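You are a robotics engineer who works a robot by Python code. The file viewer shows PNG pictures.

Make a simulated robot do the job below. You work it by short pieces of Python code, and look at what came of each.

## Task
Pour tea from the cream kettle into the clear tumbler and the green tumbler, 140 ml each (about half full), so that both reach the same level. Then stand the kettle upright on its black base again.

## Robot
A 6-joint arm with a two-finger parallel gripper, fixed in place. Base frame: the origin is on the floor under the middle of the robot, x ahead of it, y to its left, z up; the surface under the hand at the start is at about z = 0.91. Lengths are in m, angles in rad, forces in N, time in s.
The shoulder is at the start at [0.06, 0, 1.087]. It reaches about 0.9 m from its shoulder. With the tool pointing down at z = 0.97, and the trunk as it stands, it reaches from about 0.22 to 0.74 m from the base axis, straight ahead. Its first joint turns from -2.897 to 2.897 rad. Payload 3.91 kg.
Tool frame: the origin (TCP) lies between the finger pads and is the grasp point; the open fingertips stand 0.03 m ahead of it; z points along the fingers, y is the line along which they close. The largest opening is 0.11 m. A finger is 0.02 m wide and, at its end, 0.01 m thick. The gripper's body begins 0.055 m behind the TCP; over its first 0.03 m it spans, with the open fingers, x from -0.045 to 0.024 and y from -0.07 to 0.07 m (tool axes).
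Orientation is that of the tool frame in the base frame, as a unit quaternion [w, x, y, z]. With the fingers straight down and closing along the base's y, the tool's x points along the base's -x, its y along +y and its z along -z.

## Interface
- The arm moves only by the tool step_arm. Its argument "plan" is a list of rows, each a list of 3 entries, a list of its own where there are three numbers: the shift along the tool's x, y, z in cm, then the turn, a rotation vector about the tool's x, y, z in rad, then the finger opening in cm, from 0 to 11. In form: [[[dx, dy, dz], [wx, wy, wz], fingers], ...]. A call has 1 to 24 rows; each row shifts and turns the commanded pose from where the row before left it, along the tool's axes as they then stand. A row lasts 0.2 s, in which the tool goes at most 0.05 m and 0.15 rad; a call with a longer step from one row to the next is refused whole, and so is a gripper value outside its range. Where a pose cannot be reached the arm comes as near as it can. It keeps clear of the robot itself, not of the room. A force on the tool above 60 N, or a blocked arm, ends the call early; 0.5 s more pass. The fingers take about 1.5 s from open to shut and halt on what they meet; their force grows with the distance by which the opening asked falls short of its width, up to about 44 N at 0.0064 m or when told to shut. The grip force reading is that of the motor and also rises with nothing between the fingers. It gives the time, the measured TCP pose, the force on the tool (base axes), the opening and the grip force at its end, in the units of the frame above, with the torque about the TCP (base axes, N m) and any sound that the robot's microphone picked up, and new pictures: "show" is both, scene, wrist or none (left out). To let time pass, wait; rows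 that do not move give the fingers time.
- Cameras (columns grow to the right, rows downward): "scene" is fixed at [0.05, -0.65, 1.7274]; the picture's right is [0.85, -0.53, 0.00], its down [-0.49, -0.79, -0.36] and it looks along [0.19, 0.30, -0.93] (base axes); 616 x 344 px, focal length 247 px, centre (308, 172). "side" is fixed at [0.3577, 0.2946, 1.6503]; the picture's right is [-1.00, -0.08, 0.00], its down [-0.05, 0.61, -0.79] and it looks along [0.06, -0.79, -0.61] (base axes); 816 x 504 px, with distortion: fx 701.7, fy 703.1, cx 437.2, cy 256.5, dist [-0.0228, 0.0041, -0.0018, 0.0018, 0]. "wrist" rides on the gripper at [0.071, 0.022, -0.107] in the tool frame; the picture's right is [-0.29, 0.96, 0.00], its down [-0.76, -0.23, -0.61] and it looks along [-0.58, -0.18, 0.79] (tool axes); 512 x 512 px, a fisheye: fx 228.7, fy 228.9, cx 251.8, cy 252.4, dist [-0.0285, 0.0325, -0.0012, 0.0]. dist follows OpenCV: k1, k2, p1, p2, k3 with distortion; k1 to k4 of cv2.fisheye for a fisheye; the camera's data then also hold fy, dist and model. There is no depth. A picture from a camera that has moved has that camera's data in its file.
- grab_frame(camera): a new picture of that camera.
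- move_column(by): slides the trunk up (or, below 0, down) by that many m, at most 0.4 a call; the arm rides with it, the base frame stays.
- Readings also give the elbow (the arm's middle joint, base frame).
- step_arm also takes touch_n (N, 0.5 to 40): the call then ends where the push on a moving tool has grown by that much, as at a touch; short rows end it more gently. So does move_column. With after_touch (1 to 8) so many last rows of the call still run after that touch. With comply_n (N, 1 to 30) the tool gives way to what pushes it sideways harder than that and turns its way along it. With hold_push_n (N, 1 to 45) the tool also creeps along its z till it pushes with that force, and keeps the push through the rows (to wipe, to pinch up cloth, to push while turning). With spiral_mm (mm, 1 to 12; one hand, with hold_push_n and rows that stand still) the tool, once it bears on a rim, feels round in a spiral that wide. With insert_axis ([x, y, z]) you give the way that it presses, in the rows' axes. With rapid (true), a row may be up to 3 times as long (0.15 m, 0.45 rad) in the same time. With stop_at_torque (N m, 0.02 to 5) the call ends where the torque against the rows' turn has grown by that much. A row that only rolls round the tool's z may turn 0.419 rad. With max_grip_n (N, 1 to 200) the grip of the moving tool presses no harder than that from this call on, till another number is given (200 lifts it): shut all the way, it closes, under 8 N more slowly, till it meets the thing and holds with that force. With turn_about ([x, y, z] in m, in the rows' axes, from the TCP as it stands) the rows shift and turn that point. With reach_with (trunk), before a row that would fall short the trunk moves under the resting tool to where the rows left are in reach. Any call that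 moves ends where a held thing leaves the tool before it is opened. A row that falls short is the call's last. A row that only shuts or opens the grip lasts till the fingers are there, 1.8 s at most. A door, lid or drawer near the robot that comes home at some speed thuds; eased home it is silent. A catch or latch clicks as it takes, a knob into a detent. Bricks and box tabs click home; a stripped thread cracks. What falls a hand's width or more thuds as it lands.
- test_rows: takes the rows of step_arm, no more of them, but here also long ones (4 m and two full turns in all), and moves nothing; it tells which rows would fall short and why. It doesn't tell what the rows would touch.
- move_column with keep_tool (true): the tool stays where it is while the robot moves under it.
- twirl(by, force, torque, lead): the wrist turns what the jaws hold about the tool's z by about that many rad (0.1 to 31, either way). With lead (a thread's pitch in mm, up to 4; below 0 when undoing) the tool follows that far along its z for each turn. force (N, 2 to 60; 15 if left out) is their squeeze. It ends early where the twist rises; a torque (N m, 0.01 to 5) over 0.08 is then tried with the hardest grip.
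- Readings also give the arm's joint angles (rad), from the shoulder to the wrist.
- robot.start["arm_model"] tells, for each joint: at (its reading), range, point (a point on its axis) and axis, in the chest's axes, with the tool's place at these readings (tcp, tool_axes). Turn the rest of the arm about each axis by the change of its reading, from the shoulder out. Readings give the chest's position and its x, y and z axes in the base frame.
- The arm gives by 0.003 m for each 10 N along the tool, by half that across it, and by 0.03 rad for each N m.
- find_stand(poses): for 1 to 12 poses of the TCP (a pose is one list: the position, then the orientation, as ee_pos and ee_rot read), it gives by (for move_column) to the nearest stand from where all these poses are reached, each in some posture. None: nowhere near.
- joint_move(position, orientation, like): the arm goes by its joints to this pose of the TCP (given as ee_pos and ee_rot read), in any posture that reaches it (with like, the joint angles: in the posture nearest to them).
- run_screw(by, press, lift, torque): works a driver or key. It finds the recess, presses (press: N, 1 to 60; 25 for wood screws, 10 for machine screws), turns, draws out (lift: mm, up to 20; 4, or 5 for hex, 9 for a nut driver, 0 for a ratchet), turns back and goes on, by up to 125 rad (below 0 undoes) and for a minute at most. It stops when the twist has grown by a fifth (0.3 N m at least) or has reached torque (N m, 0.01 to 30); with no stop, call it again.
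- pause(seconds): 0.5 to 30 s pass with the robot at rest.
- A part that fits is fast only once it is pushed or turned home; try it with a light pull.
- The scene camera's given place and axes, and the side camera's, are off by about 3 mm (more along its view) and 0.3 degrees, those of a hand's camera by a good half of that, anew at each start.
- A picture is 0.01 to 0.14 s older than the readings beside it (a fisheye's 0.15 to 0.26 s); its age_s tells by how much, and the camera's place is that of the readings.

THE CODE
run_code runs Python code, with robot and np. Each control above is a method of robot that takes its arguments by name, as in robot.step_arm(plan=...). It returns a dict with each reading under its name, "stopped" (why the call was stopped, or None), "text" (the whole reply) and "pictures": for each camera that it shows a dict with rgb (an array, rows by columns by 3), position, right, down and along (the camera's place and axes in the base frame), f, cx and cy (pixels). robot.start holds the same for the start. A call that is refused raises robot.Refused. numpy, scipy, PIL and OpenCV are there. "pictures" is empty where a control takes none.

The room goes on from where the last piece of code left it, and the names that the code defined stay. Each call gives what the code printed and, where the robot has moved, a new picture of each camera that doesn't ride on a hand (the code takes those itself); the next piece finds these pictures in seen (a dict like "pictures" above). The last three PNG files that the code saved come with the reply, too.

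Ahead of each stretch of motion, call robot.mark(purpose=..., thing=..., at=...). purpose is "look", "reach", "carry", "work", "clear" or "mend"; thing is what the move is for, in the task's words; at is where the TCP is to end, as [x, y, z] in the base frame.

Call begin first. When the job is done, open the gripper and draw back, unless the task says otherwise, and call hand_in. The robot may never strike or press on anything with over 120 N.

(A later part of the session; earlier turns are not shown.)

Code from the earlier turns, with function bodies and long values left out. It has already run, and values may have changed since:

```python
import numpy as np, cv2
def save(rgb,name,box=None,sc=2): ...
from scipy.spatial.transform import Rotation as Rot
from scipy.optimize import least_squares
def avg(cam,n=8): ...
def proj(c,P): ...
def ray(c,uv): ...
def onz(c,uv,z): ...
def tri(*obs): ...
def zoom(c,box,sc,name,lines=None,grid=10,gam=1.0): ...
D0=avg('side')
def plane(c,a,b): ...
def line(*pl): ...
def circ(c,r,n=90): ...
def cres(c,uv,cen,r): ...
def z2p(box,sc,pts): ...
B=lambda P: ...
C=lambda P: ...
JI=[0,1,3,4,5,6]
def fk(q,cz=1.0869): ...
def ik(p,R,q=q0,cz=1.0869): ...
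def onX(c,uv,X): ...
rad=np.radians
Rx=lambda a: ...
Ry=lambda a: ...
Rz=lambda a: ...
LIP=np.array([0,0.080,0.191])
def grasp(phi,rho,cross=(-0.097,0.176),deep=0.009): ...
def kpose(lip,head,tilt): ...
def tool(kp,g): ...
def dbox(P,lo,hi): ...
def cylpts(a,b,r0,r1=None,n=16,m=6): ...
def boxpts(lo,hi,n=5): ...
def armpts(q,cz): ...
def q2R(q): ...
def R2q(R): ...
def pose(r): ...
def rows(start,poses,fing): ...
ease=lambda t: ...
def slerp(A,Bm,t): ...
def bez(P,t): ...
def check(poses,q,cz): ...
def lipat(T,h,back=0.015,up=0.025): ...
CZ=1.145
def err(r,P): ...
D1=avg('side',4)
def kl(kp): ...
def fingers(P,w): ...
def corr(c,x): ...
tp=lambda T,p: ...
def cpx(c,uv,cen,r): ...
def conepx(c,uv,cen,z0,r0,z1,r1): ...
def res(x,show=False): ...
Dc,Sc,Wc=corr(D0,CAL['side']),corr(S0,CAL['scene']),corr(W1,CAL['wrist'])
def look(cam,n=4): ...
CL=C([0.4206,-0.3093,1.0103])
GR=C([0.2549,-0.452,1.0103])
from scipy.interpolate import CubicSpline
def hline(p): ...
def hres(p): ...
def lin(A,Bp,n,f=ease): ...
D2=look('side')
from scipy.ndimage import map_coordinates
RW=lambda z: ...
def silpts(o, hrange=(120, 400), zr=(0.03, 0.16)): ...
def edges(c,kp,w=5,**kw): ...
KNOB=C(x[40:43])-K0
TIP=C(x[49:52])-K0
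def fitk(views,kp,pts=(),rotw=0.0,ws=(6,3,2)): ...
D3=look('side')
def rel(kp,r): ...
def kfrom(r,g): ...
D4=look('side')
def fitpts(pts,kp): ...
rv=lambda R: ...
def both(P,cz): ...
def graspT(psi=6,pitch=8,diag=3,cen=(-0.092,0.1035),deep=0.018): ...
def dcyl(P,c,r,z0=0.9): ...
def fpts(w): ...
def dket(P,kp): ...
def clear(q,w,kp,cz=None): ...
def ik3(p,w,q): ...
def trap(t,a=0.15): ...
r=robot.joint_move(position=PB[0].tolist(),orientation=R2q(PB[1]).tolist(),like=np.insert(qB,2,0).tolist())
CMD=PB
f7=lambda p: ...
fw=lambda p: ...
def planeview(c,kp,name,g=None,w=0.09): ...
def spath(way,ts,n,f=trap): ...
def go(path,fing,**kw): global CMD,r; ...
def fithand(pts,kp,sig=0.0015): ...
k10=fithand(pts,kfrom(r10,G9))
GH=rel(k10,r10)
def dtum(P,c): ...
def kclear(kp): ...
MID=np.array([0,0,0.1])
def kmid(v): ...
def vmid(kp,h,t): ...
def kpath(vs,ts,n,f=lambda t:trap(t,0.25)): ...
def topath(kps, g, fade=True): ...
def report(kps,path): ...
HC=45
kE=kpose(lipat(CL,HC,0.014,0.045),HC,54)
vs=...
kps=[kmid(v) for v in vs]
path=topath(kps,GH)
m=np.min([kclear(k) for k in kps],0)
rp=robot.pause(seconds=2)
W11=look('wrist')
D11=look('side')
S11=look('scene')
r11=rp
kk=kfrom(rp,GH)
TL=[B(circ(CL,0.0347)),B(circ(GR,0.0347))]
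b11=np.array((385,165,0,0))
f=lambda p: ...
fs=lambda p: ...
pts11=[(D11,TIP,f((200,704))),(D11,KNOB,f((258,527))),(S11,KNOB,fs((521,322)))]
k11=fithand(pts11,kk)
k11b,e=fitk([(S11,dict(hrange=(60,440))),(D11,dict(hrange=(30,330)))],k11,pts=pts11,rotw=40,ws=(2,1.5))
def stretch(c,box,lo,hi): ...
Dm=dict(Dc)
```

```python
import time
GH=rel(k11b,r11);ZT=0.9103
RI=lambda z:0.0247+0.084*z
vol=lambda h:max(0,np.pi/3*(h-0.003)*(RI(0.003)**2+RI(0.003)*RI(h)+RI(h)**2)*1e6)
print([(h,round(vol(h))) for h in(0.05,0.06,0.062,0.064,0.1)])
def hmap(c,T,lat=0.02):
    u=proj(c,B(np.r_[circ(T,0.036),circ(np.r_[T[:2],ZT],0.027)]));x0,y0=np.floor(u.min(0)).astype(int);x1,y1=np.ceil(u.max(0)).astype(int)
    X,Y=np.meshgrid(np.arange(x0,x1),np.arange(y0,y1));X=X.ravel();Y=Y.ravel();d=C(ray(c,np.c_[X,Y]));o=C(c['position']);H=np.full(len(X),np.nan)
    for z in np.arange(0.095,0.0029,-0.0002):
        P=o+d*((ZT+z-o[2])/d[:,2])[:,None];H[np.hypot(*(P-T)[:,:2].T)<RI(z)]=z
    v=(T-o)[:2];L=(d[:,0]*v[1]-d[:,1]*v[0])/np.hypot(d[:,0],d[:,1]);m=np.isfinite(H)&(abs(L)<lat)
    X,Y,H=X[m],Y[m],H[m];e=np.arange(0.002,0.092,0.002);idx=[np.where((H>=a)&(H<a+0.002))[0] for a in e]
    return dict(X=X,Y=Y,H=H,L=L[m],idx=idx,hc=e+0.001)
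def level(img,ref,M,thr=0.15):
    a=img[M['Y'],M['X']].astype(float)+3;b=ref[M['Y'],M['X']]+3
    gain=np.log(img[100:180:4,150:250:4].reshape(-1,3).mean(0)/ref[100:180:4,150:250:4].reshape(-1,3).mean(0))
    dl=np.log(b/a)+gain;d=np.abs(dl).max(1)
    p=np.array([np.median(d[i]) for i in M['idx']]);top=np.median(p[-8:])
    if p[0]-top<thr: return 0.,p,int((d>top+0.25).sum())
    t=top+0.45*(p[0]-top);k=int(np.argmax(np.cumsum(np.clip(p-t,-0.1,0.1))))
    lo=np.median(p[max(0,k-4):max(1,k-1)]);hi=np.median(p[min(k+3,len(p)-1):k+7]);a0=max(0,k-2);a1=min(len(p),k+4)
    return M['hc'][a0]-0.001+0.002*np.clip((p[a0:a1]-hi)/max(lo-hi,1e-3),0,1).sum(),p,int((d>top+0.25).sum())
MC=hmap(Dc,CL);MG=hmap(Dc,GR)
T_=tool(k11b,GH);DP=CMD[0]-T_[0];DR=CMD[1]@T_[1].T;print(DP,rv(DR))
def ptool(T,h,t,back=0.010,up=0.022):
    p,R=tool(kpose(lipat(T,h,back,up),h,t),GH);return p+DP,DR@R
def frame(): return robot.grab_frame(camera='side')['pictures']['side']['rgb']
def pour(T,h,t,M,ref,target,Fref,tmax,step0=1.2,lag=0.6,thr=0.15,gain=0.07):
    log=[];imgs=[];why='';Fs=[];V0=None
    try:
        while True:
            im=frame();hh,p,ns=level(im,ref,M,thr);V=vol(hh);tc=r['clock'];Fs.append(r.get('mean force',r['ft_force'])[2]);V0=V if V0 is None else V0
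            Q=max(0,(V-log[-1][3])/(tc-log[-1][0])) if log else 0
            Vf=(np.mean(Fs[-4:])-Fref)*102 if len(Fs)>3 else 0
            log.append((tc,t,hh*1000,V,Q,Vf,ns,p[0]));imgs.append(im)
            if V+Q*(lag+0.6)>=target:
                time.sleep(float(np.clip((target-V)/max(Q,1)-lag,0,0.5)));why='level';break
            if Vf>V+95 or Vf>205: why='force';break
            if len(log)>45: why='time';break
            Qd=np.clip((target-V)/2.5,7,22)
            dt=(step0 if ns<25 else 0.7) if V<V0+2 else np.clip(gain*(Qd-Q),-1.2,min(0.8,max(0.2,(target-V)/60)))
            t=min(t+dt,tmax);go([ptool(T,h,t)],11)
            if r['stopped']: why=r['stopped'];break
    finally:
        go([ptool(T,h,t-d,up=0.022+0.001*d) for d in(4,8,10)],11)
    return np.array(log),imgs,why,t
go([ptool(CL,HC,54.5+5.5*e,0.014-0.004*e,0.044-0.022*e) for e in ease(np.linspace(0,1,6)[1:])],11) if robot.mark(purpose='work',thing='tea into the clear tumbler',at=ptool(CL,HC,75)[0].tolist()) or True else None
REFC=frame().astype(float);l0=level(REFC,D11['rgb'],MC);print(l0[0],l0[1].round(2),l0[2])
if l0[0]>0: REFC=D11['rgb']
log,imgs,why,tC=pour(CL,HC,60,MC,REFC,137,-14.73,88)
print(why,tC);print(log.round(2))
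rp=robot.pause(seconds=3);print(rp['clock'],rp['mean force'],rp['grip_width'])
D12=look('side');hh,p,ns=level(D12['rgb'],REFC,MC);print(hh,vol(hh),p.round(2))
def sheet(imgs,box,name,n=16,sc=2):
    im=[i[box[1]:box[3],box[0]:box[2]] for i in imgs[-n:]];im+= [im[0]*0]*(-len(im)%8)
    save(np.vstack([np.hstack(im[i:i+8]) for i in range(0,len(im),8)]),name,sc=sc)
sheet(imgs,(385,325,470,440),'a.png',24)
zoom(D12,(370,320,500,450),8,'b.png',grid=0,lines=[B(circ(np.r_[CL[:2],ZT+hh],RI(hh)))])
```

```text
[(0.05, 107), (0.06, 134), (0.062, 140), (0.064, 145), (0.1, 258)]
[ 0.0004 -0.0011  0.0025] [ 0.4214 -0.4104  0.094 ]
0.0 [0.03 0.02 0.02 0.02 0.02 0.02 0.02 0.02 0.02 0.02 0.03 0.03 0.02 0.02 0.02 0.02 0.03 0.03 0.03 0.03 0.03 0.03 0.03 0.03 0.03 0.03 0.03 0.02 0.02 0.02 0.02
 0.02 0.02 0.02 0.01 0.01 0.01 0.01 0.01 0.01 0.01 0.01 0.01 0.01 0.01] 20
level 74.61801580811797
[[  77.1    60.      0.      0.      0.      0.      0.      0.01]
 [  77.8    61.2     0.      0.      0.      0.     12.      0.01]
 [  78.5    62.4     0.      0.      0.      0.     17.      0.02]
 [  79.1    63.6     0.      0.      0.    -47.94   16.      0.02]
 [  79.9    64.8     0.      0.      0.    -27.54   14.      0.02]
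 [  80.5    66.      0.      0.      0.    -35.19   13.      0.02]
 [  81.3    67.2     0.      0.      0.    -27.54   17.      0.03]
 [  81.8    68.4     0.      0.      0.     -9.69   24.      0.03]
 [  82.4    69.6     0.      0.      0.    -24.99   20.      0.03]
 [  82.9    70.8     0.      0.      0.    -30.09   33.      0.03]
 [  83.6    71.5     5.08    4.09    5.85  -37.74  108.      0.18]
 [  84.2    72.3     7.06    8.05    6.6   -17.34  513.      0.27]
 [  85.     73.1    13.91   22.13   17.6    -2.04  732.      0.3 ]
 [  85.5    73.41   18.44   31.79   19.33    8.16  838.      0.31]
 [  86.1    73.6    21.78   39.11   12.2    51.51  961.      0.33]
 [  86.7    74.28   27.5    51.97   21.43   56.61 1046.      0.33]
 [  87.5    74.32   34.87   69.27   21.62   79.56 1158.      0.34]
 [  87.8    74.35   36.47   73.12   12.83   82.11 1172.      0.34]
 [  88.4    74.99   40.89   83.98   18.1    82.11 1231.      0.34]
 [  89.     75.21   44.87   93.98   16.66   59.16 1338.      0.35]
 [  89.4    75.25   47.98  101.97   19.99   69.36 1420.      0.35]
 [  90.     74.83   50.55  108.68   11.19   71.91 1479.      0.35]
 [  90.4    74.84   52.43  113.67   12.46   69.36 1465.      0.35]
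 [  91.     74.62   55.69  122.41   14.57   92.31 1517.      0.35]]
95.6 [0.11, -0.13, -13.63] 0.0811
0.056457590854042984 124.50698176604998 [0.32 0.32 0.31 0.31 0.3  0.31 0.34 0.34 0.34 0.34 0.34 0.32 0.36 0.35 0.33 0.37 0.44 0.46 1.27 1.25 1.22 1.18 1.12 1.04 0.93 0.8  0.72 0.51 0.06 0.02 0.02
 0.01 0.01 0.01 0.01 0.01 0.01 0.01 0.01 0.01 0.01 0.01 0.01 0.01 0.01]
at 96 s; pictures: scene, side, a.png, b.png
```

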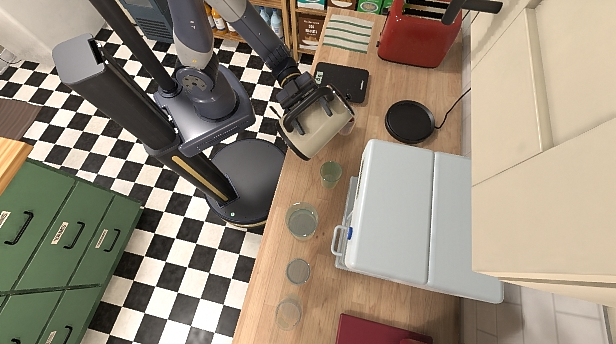

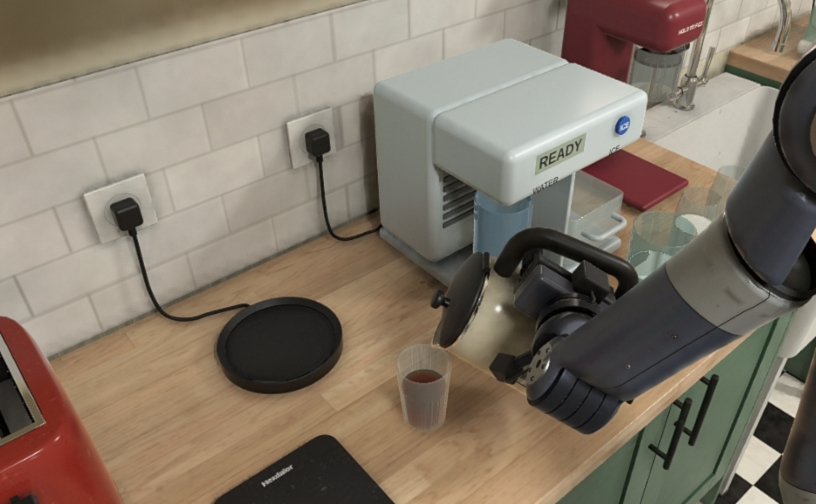

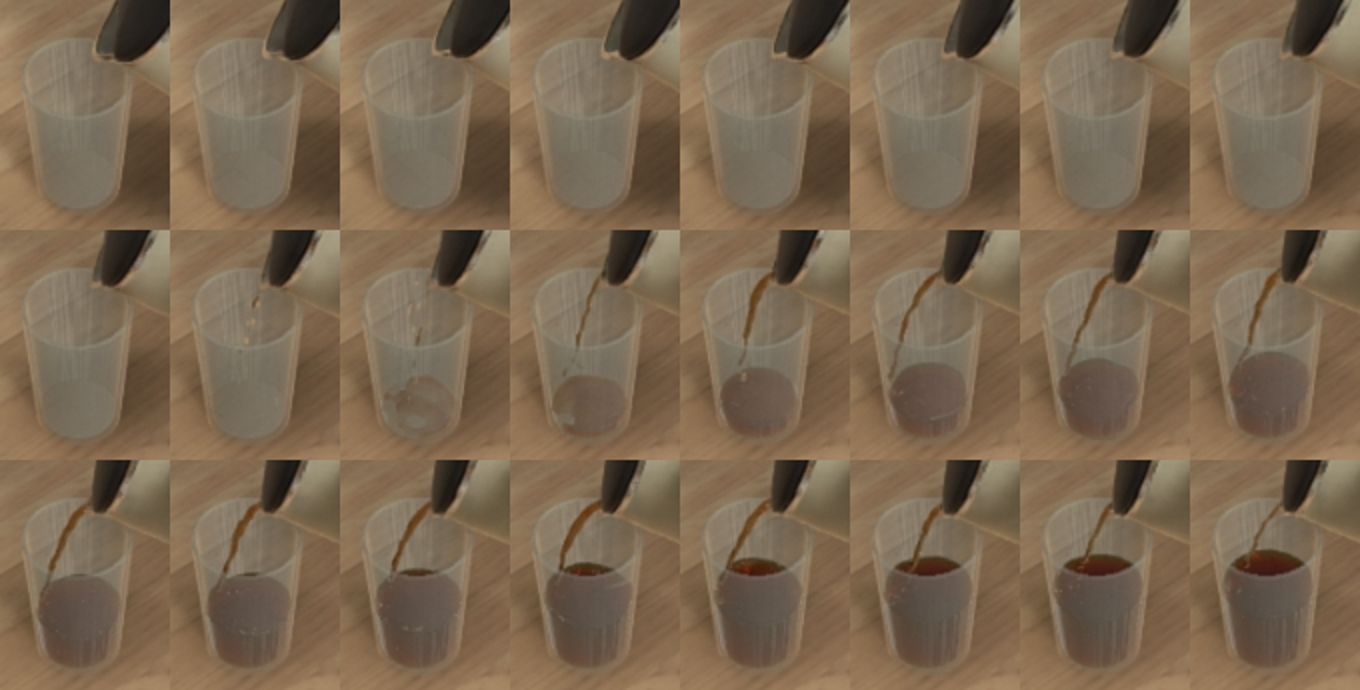

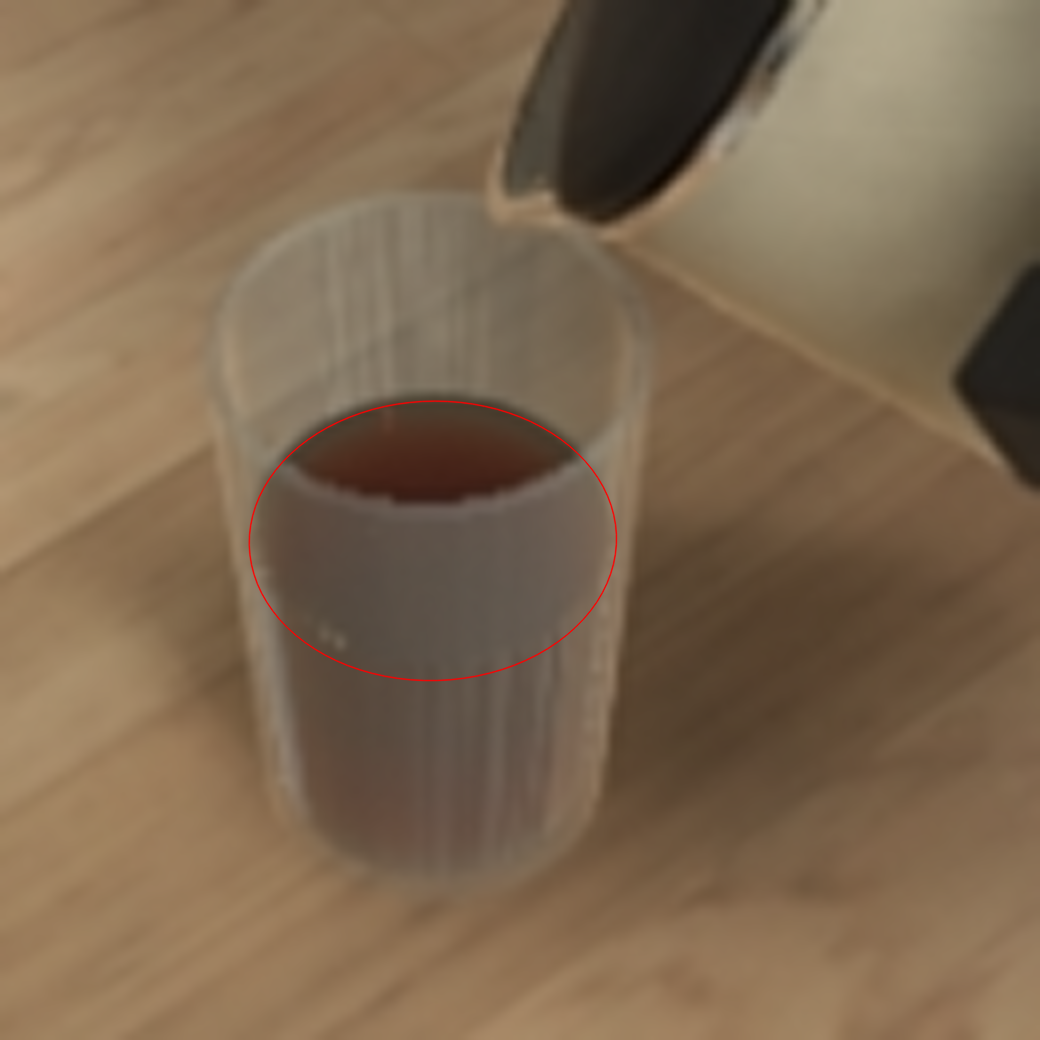

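```python
D12=look('side',12);S12=look('scene')
zoom(stretch(D12,0,50,150),(390,338,458,436),11,'a.png')
def edgefit(c,T,z,rr,angs,w=2.0,img=None):
    img=c['rgb'] if img is None else img
    v=(T-C(c['position']))[:2];a0=np.arctan2(v[1],v[0]);U=[]
    for a in a0+rad(angs):
        n3=np.array([np.cos(a),np.sin(a),0]);P=np.r_[T[:2],ZT+z]+rr*n3;u=proj(c,B(P))[0];tg=proj(c,B(P+0.0005*np.cross([0,0,1],n3)))[0]-u;tg/=np.linalg.norm(tg);n=np.array([tg[1],-tg[0]])
        t=np.arange(-w,w+.01,0.05);f=lambda t:np.mean([[map_coordinates(img[...,k],[u[1]+t*n[1]+s_*tg[1],u[0]+t*n[0]+s_*tg[0]],order=1) for k in range(3)] for s_ in(-1,0,1)],0)
        g=np.linalg.norm(f(t+0.6)-f(t-0.6),axis=0);wg=np.clip(g-0.6*g.max(),0,None);U.append(u+n*(t@wg/wg.sum()))
    return np.array(U)
def surf(c,T,z):
    U=edgefit(c,T,z,0.029,np.arange(-40,41,5));return U,[(rr,round(1000*least_squares(lambda p:cpx(c,U,B(np.r_[T[:2],ZT+p[0]]),rr),[z],x_scale=0.001).x[0],1)) for rr in(0.028,0.029,0.030)]
U,o=surf(D12,CL,0.058);print(o)
Uf=edgefit(D11,CL,0.003,0.0245,np.r_[np.arange(-60,11,6),np.arange(110,251,8)],w=1.5)
so=least_squares(lambda p:cpx(D11,Uf,B(np.r_[CL[:2],ZT+p[0]]),p[1]),[0.003,0.0245],x_scale=0.001,loss='soft_l1',f_scale=0.3);print('floor',so.x,so.fun.round(1))
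Uf=edgefit(Dm,GR,0.003,0.0245,np.r_[np.arange(-60,11,6),np.arange(110,251,8)],w=1.5)
so=least_squares(lambda p:cpx(Dm,Uf,B(np.r_[GR[:2],ZT+p[0]]),p[1]),[0.003,0.0245],x_scale=0.001,loss='soft_l1',f_scale=0.3);print('floor g',so.x,so.fun.round(1))
dd=dict(D12);dd['rgb']=np.clip(128+3*(D12['rgb']-np.mean(imgs[3:6],0)),0,255);zoom(dd,(390,338,458,436),11,'b.png')
for y in(363,):print(np.arange(392,402),D12['rgb'][y-1:y+2,392:402].mean(0).T.round(0),np.arange(445,455),D12['rgb'][y-1:y+2,445:455].mean(0).T.round(0),sep='\n')
for y in(386,400,412):print(y,(D12['rgb']-np.mean(imgs[3:6],0))[y-1:y+2,398:451,1].mean(0).round(0))
```

```text
[(0.028, np.float64(59.8)), (0.029, np.float64(58.6)), (0.03, np.float64(57.4))]
floor [0.0028 0.0246] [-0.1 -0.2 -0.1 -0.  -0.1 -0.   0.  -0.4 -0.4  1.   0.5  0.2  1.2  0.9  0.6  0.3  0.1  0.1 -0.1  0.  -0.1 -0.1 -0.1 -0.1  0.   0.  -0.  -0.2 -0.2 -0.4]
floor g [0.0029 0.0253] [ 0.3 -0.3 -0.1  0.   0.   0.1  0.1  0.1  0.1 -0.  -0.2 -0.   0.2  0.1 -0.1 -0.1 -0.   0.   0.   0.1  0.   0.2  0.2  0.3 -0.  -0.3 -0.2 -0.1 -0.1 -0.1]
[392 393 394 395 396 397 398 399 400 401]
[[156. 155. 151. 147. 147. 151. 162. 157. 150. 147.]
 [128. 127. 125. 125. 129. 134. 143. 138. 132. 131.]
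 [ 97.  97.  96.  99. 105. 110. 117. 111. 106. 107.]]
[445 446 447 448 449 450 451 452 453 454]
[[119. 123. 131. 138. 130. 127. 126. 124. 126. 126.]
 [100. 103. 110. 118. 113. 111. 107. 102. 101. 100.]
 [ 77.  79.  85.  94.  91.  90.  85.  78.  76.  75.]]
386 [ -6.  -3.  -5. -18. -32. -34. -35. -38. -38. -41. -42. -42. -42. -42. -42. -45. -42. -40. -44. -40. -38. -39. -38. -40. -36. -33. -32. -35. -29. -32. -32.
 -32. -29. -26. -24. -24. -24. -24. -23. -23. -21. -21. -20. -19. -19. -18. -18. -20.  -8.  -2.  -2.  -2.  -3.]
400 [ -6.  -6.  -5.  -1.   5.   6.  -4. -18. -25. -29. -31. -33. -33. -33. -35. -35. -33. -35. -37. -33. -34. -32. -29. -31. -31. -30. -29. -29. -28. -28. -25.
 -24. -24. -23. -20. -19. -21. -19. -18. -18. -12. -20.  -7.  -9. -11. -13.  -2.   4.   1.   0.   1.   1.   1.]
412 [  1.   1.   0.   0.  -1.  -0.   8.  10.  -1. -19. -26. -27. -29. -31. -32. -33. -34. -33. -33. -33. -33. -32. -31. -30. -29. -33. -30. -28. -28. -31. -29.
 -32. -32. -24. -21. -29. -30. -29. -27. -22. -27. -16. -11. -11.  -8.   3.   3.   1.   3.   4.   4.   4.   3.]
at 99 s; pictures: a.png, b.png
```

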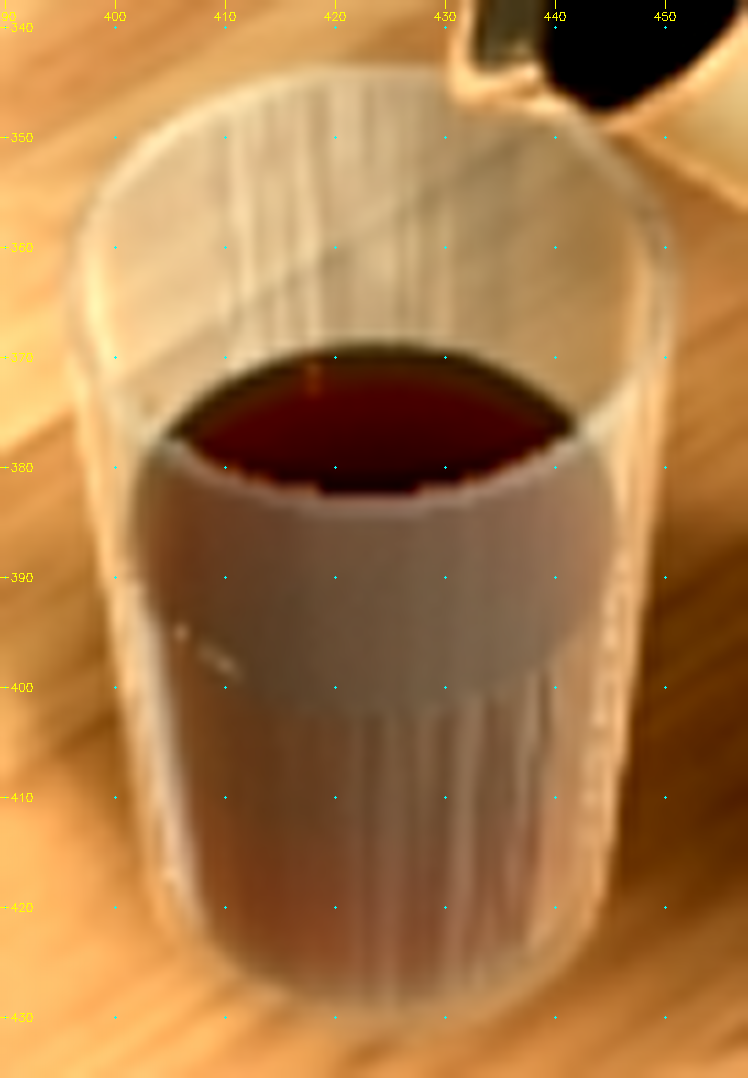

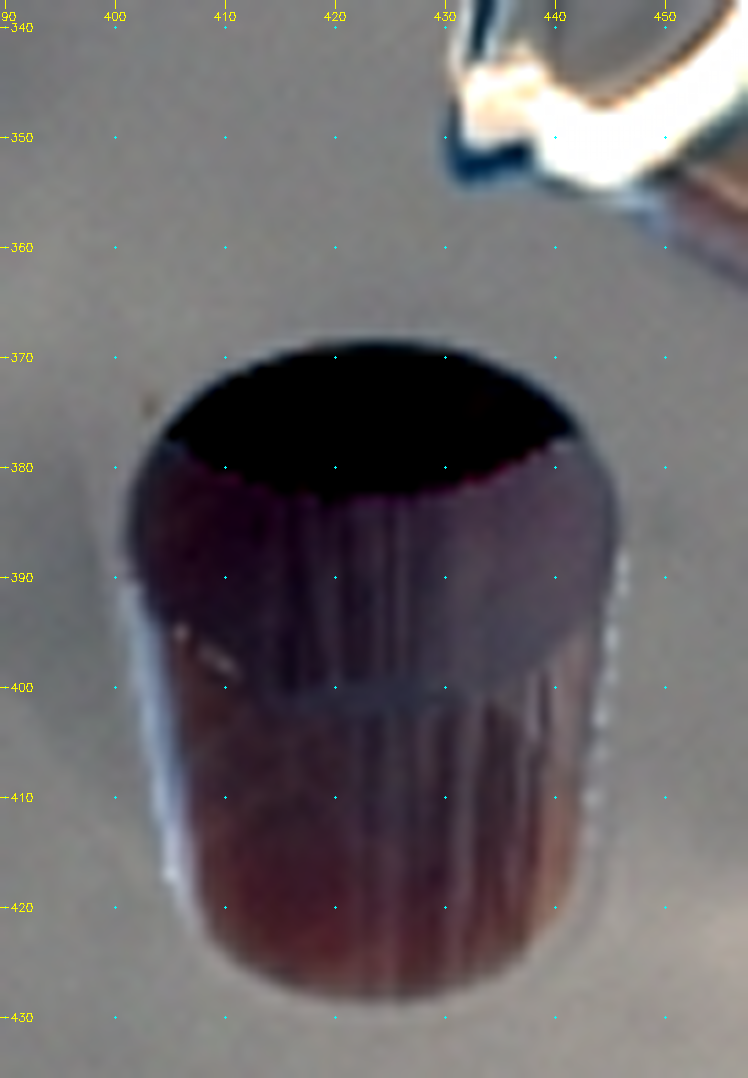

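```python
def topup(T,h,t_from,t_to,M,ref,target,up0=0.032,inc=0.12,thr=0.15):
    log=[];imgs=[];t=t_to
    go([ptool(T,h,t_from+(t_to-t_from)*e,up=up0+(0.022-up0)*e) for e in ease(np.linspace(0,1,10)[1:])],11)
    try:
        while len(log)<30:
            im=frame();hh,p,ns=level(im,ref,M,thr);log.append((r['clock'],t,hh*1000,vol(hh)));imgs.append(im)
            if vol(hh)>=target or r['stopped']: break
            t+=inc;go([ptool(T,h,t)],11)
    finally:
        go([ptool(T,h,t-d,up=0.022+0.001*d) for d in(3,6,8)],11)
    return np.array(log),imgs,t
imgsC=imgs
log,imgs,tC=topup(CL,HC,tC-10,74.7,MC,REFC,136.5);print(log.round(2))
rp=robot.pause(seconds=6);print(rp['clock'],rp['mean force'],rp['grip_width']);F1=rp['mean force'][2]
D13=look('side');hh,p,ns=level(D13['rgb'],REFC,MC);print(hh,vol(hh),surf(D13,CL,hh+0.002)[1])
sheet(imgs,(385,325,470,440),'a.png',24)
zoom(D13,(370,320,500,450),8,'b.png',grid=0)
```

```text
[[103.3   74.7   59.25 132.18]
 [103.7   74.82  60.17 134.73]
 [104.1   74.94  61.23 137.69]]
111.3 [0.08, 0.0, -13.43] 0.0812
0.05975428402617428 133.569612879268 [(0.028, np.float64(63.1)), (0.029, np.float64(62.0)), (0.03, np.float64(60.8))]
at 112 s; pictures: scene, side, a.png, b.png
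```

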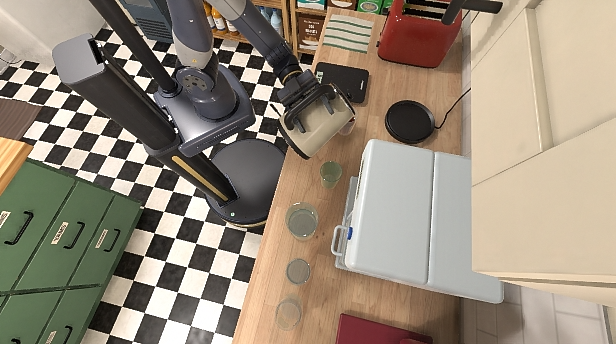

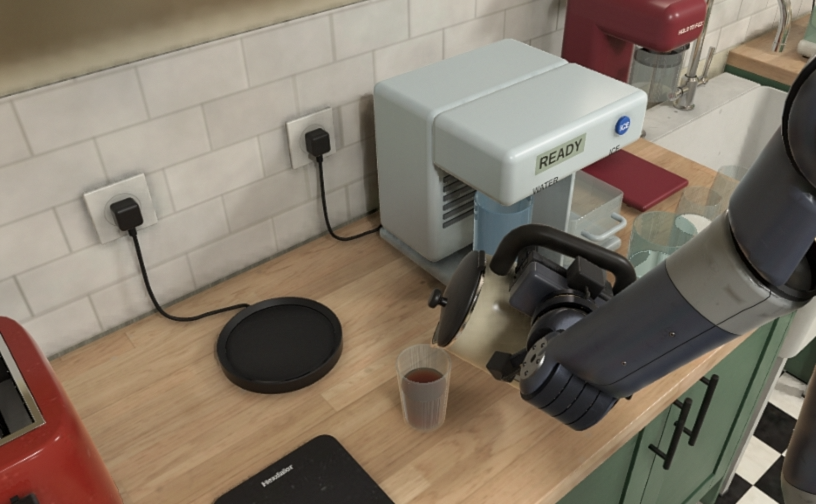

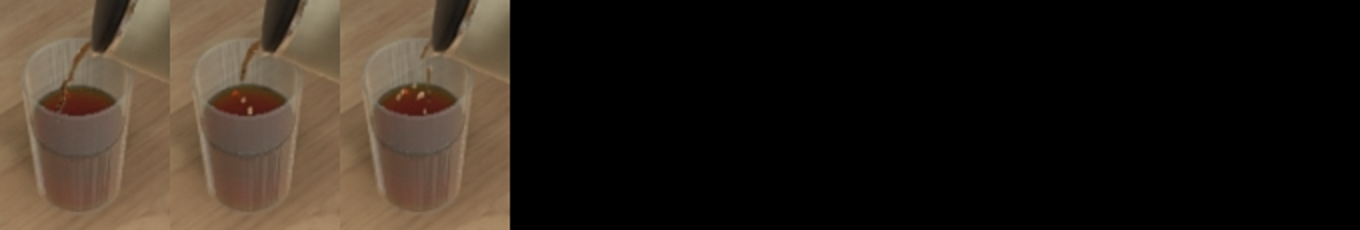

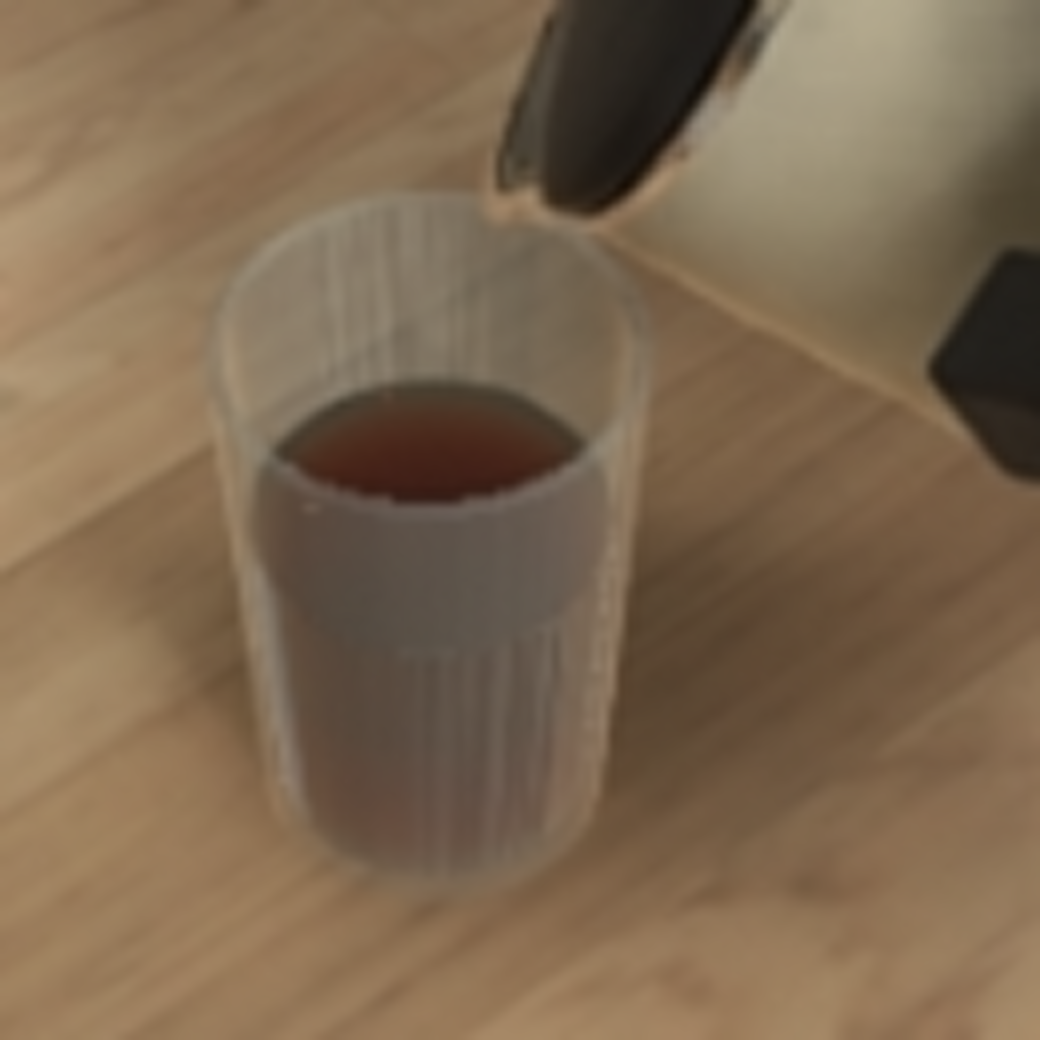

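```python
log,imgs,tC=topup(CL,HC,tC-8,75.1,MC,REFC,143.5,up0=0.030);print(log.round(2))
rp=robot.pause(seconds=6);print(rp['clock'],rp['mean force'],rp['grip_width']);F1b=rp['mean force'][2]
D13=look('side');hh,p,ns=level(D13['rgb'],REFC,MC);print(hh,vol(hh),surf(D13,CL,hh+0.002)[1])
sheet(imgs,(385,325,470,440),'a.png',24)
zoom(D13,(370,320,500,450),8,'b.png',grid=0)
# the way to the green tumbler (computed only)
HG=22
kA=kpose(lipat(CL,HC,0.010,0.030),HC,tC-8);kE=kpose(lipat(GR,HG,0.010,0.024),HG,69)
vA=vmid(kA,HC,tC-8);vE=vmid(kE,HG,69)
vs=kpath([vA,vA+(vE-vA)*0.15+[0,0,0.038,0,0],vA+(vE-vA)*0.5+[-0.005,0,0.05,0,0],vA+(vE-vA)*0.88+[0,0,0.022,0,0],vE],[0,0.22,0.52,0.84,1],18)
kps=[kmid(v) for v in vs];path=[(lambda T:(T[0]+DP,DR@T[1]))(tool(k,GH)) for k in kps[1:]];report(kps,path)
```

```text
[[115.6   75.1   62.02 139.9 ]
 [116.1   75.22  63.14 143.06]
 [116.8   75.34  64.05 145.63]]
123.9 [-0.05, 0.0, -13.33] 0.0808
0.06412857096063818 145.85798763203508 [(0.028, np.float64(67.4)), (0.029, np.float64(66.3)), (0.03, np.float64(65.1))]
lip [0.509 0.071 1.042] tilt 67 [ 0.54  0.36  2.22  1.26 -1.18 -0.07] K [0.102 0.032 0.039 0.136 0.055] A 0.113 0.2 0.0
lip [0.509 0.068 1.047] tilt 67 [ 0.54  0.34  2.22  1.27 -1.17 -0.09] K [0.101 0.036 0.041 0.134 0.06 ] A 0.112 0.5 0.01
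lip [0.509 0.062 1.054] tilt 67 [ 0.56  0.31  2.21  1.28 -1.16 -0.13] K [0.099 0.044 0.043 0.13  0.068] A 0.11 0.9 0.01
lip [0.509 0.055 1.065] tilt 67 [ 0.57  0.27  2.21  1.3  -1.15 -0.17] K [0.095 0.054 0.047 0.126 0.078] A 0.108 1.2 0.02
lip [0.508 0.043 1.075] tilt 68 [ 0.6   0.24  2.2   1.32 -1.14 -0.22] K [0.09  0.065 0.053 0.12  0.089] A 0.106 1.5 0.02
lip [0.506 0.028 1.083] tilt 68 [ 0.63  0.21  2.2   1.33 -1.13 -0.26] K [0.084 0.075 0.059 0.112 0.098] A 0.106 1.5 0.03
lip [0.503 0.011 1.088] tilt 68 [ 0.67  0.19  2.2   1.33 -1.12 -0.28] K [0.076 0.085 0.063 0.105 0.103] A 0.109 1.6 0.03
lip [ 0.5   -0.008  1.089] tilt 68 [ 0.72  0.18  2.2   1.33 -1.11 -0.29] K [0.066 0.095 0.066 0.097 0.105] A 0.115 1.7 0.04
lip [ 0.497 -0.029  1.088] tilt 68 [ 0.77  0.18  2.2   1.32 -1.1  -0.29] K [0.061 0.107 0.066 0.09  0.104] A 0.121 1.7 0.04
lip [ 0.496 -0.05   1.084] tilt 68 [ 0.82  0.19  2.2   1.3  -1.1  -0.28] K [0.06  0.121 0.064 0.082 0.101] A 0.126 1.8 0.04
lip [ 0.495 -0.071  1.079] tilt 68 [ 0.87  0.22  2.19  1.28 -1.1  -0.26] K [0.062 0.135 0.06  0.073 0.096] A 0.13 1.7 0.04
lip [ 0.495 -0.09   1.071] tilt 69 [ 0.91  0.25  2.18  1.26 -1.1  -0.23] K [0.065 0.148 0.055 0.063 0.089] A 0.133 1.7 0.04
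lip [ 0.494 -0.108  1.063] tilt 69 [ 0.95  0.29  2.18  1.24 -1.1  -0.2 ] K [0.066 0.155 0.049 0.054 0.08 ] A 0.129 1.6 0.03
lip [ 0.493 -0.122  1.053] tilt 69 [ 0.98  0.33  2.17  1.22 -1.11 -0.16] K [0.068 0.161 0.043 0.046 0.071] A 0.119 1.5 0.03
lip [ 0.492 -0.132  1.045] tilt 69 [ 1.01  0.36  2.17  1.2  -1.12 -0.13] K [0.07  0.165 0.035 0.04  0.063] A 0.112 1.1 0.02
lip [ 0.491 -0.138  1.039] tilt 69 [ 1.02  0.38  2.17  1.19 -1.13 -0.11] K [0.072 0.168 0.029 0.035 0.058] A 0.108 0.8 0.01
lip [ 0.491 -0.142  1.036] tilt 69 [ 1.03  0.39  2.17  1.19 -1.13 -0.1 ] K [0.073 0.17  0.025 0.033 0.054] A 0.105 0.5 0.01
lip [ 0.491 -0.143  1.034] tilt 69 [ 1.03  0.4   2.17  1.18 -1.13 -0.1 ] K [0.073 0.171 0.024 0.032 0.053] A 0.105 0.2 0.0
at 124 s; pictures: scene, side, a.png, b.png
```

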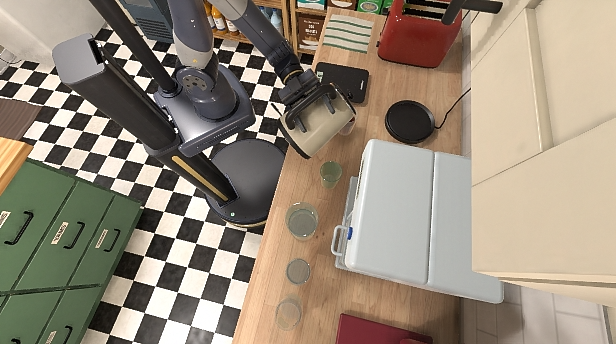

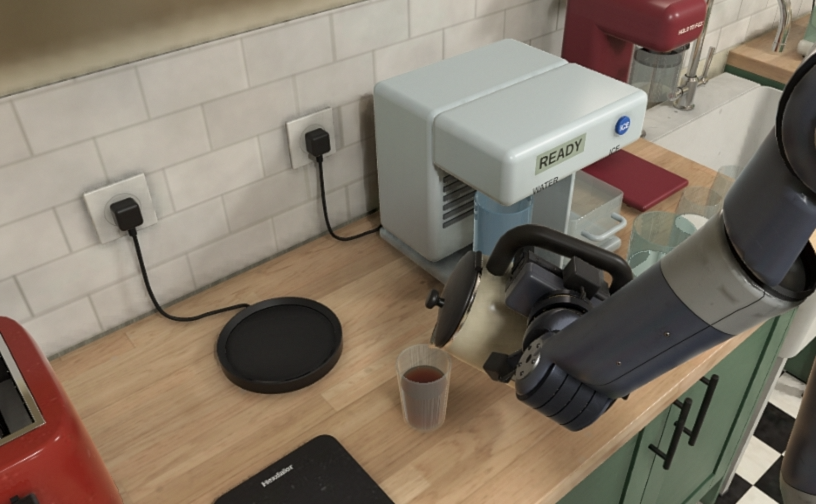

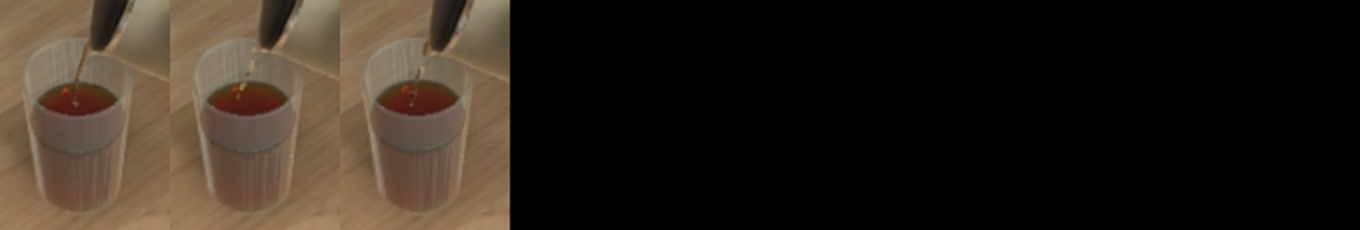

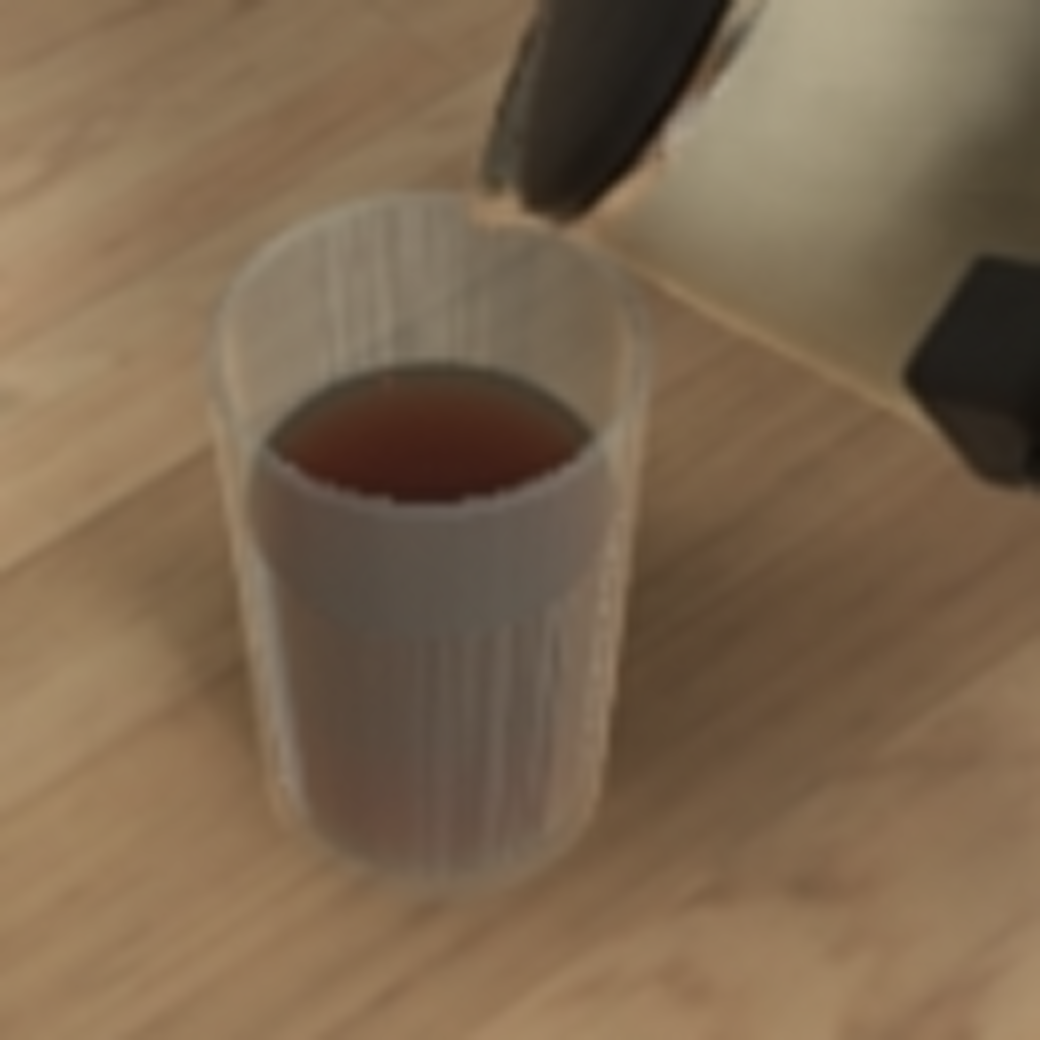

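```python
kE=kpose(lipat(GR,HG,0.010,0.025),HG,68);vE=vmid(kE,HG,68)
vs=kpath([vA,vA+(vE-vA)*0.15+[0,0,0.016,0,-1.5],vA+(vE-vA)*0.5+[-0.005,0,0.025,0,-2.5],vA+(vE-vA)*0.88+[0,0,0.012,0,-1],vE],[0,0.18,0.5,0.86,1],18)
kps=[kmid(v) for v in vs];path=[(lambda T:(T[0]+DP,DR@T[1]))(tool(k,GH)) for k in kps[1:]]
m=np.min([kclear(k) for k in kps],0);print(m);assert m.min()>0.02
robot.mark(purpose='carry',thing='cream kettle to the green tumbler',at=path[-1][0].tolist())
go(path,11);print(r['text'],err(r,CMD))
W14=look('wrist');D14=look('side');S14=look('scene');r14=r;kk=kfrom(r,GH)
print(kk[0]+kk[1]@LIP-GR)
zoom(W14,(0,0,512,512),2,'a.png',grid=0,gam=0.8,lines=kl(kk))
zoom(D14,(500,130,720,380),5,'b.png',gam=0.7,grid=0,lines=kl(kk))
zoom(S14,(250,110,390,250),7,'c.png',gam=1,grid=0,lines=kl(kk)+TL)
```

```text
[0.061  0.03   0.025  0.0323 0.0507]
clock: 128.1
ee_pos: [0.1021, -0.411, 1.1544]
ee_rot: [0.455, 0.723, 0.238, -0.462]
ft_force: [0.7, 0.4, -13.9]
wrist_torque: [-0.25, 0.06, 0.01]
grip_width: 0.0808
finger_force: 0.1
joint angles: [1.04, 0.41, 0.0, 2.185, 1.154, -1.147, -0.04]
elbow: [0.1209, -0.1016, 1.4933]
joints allow a turn about the tool's z of: [2.967, -2.793]
trunk travel left (down, up): [-0.585, 0.005]
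chest position: [0.0004, -0.0016, 1.1447]
chest axes: [[1.0, 0.0, -0.0002], [0.0, 1.0, 0.0008], [0.0002, -0.0008, 1.0]] (array([-0.9645, -1.5162, -2.6126]), array([-0.6924, -0.3896,  0.01  ]))
[-0.0085 -0.0057  0.0257]
at 129 s; pictures: scene, side, a.png, b.png, c.png
```

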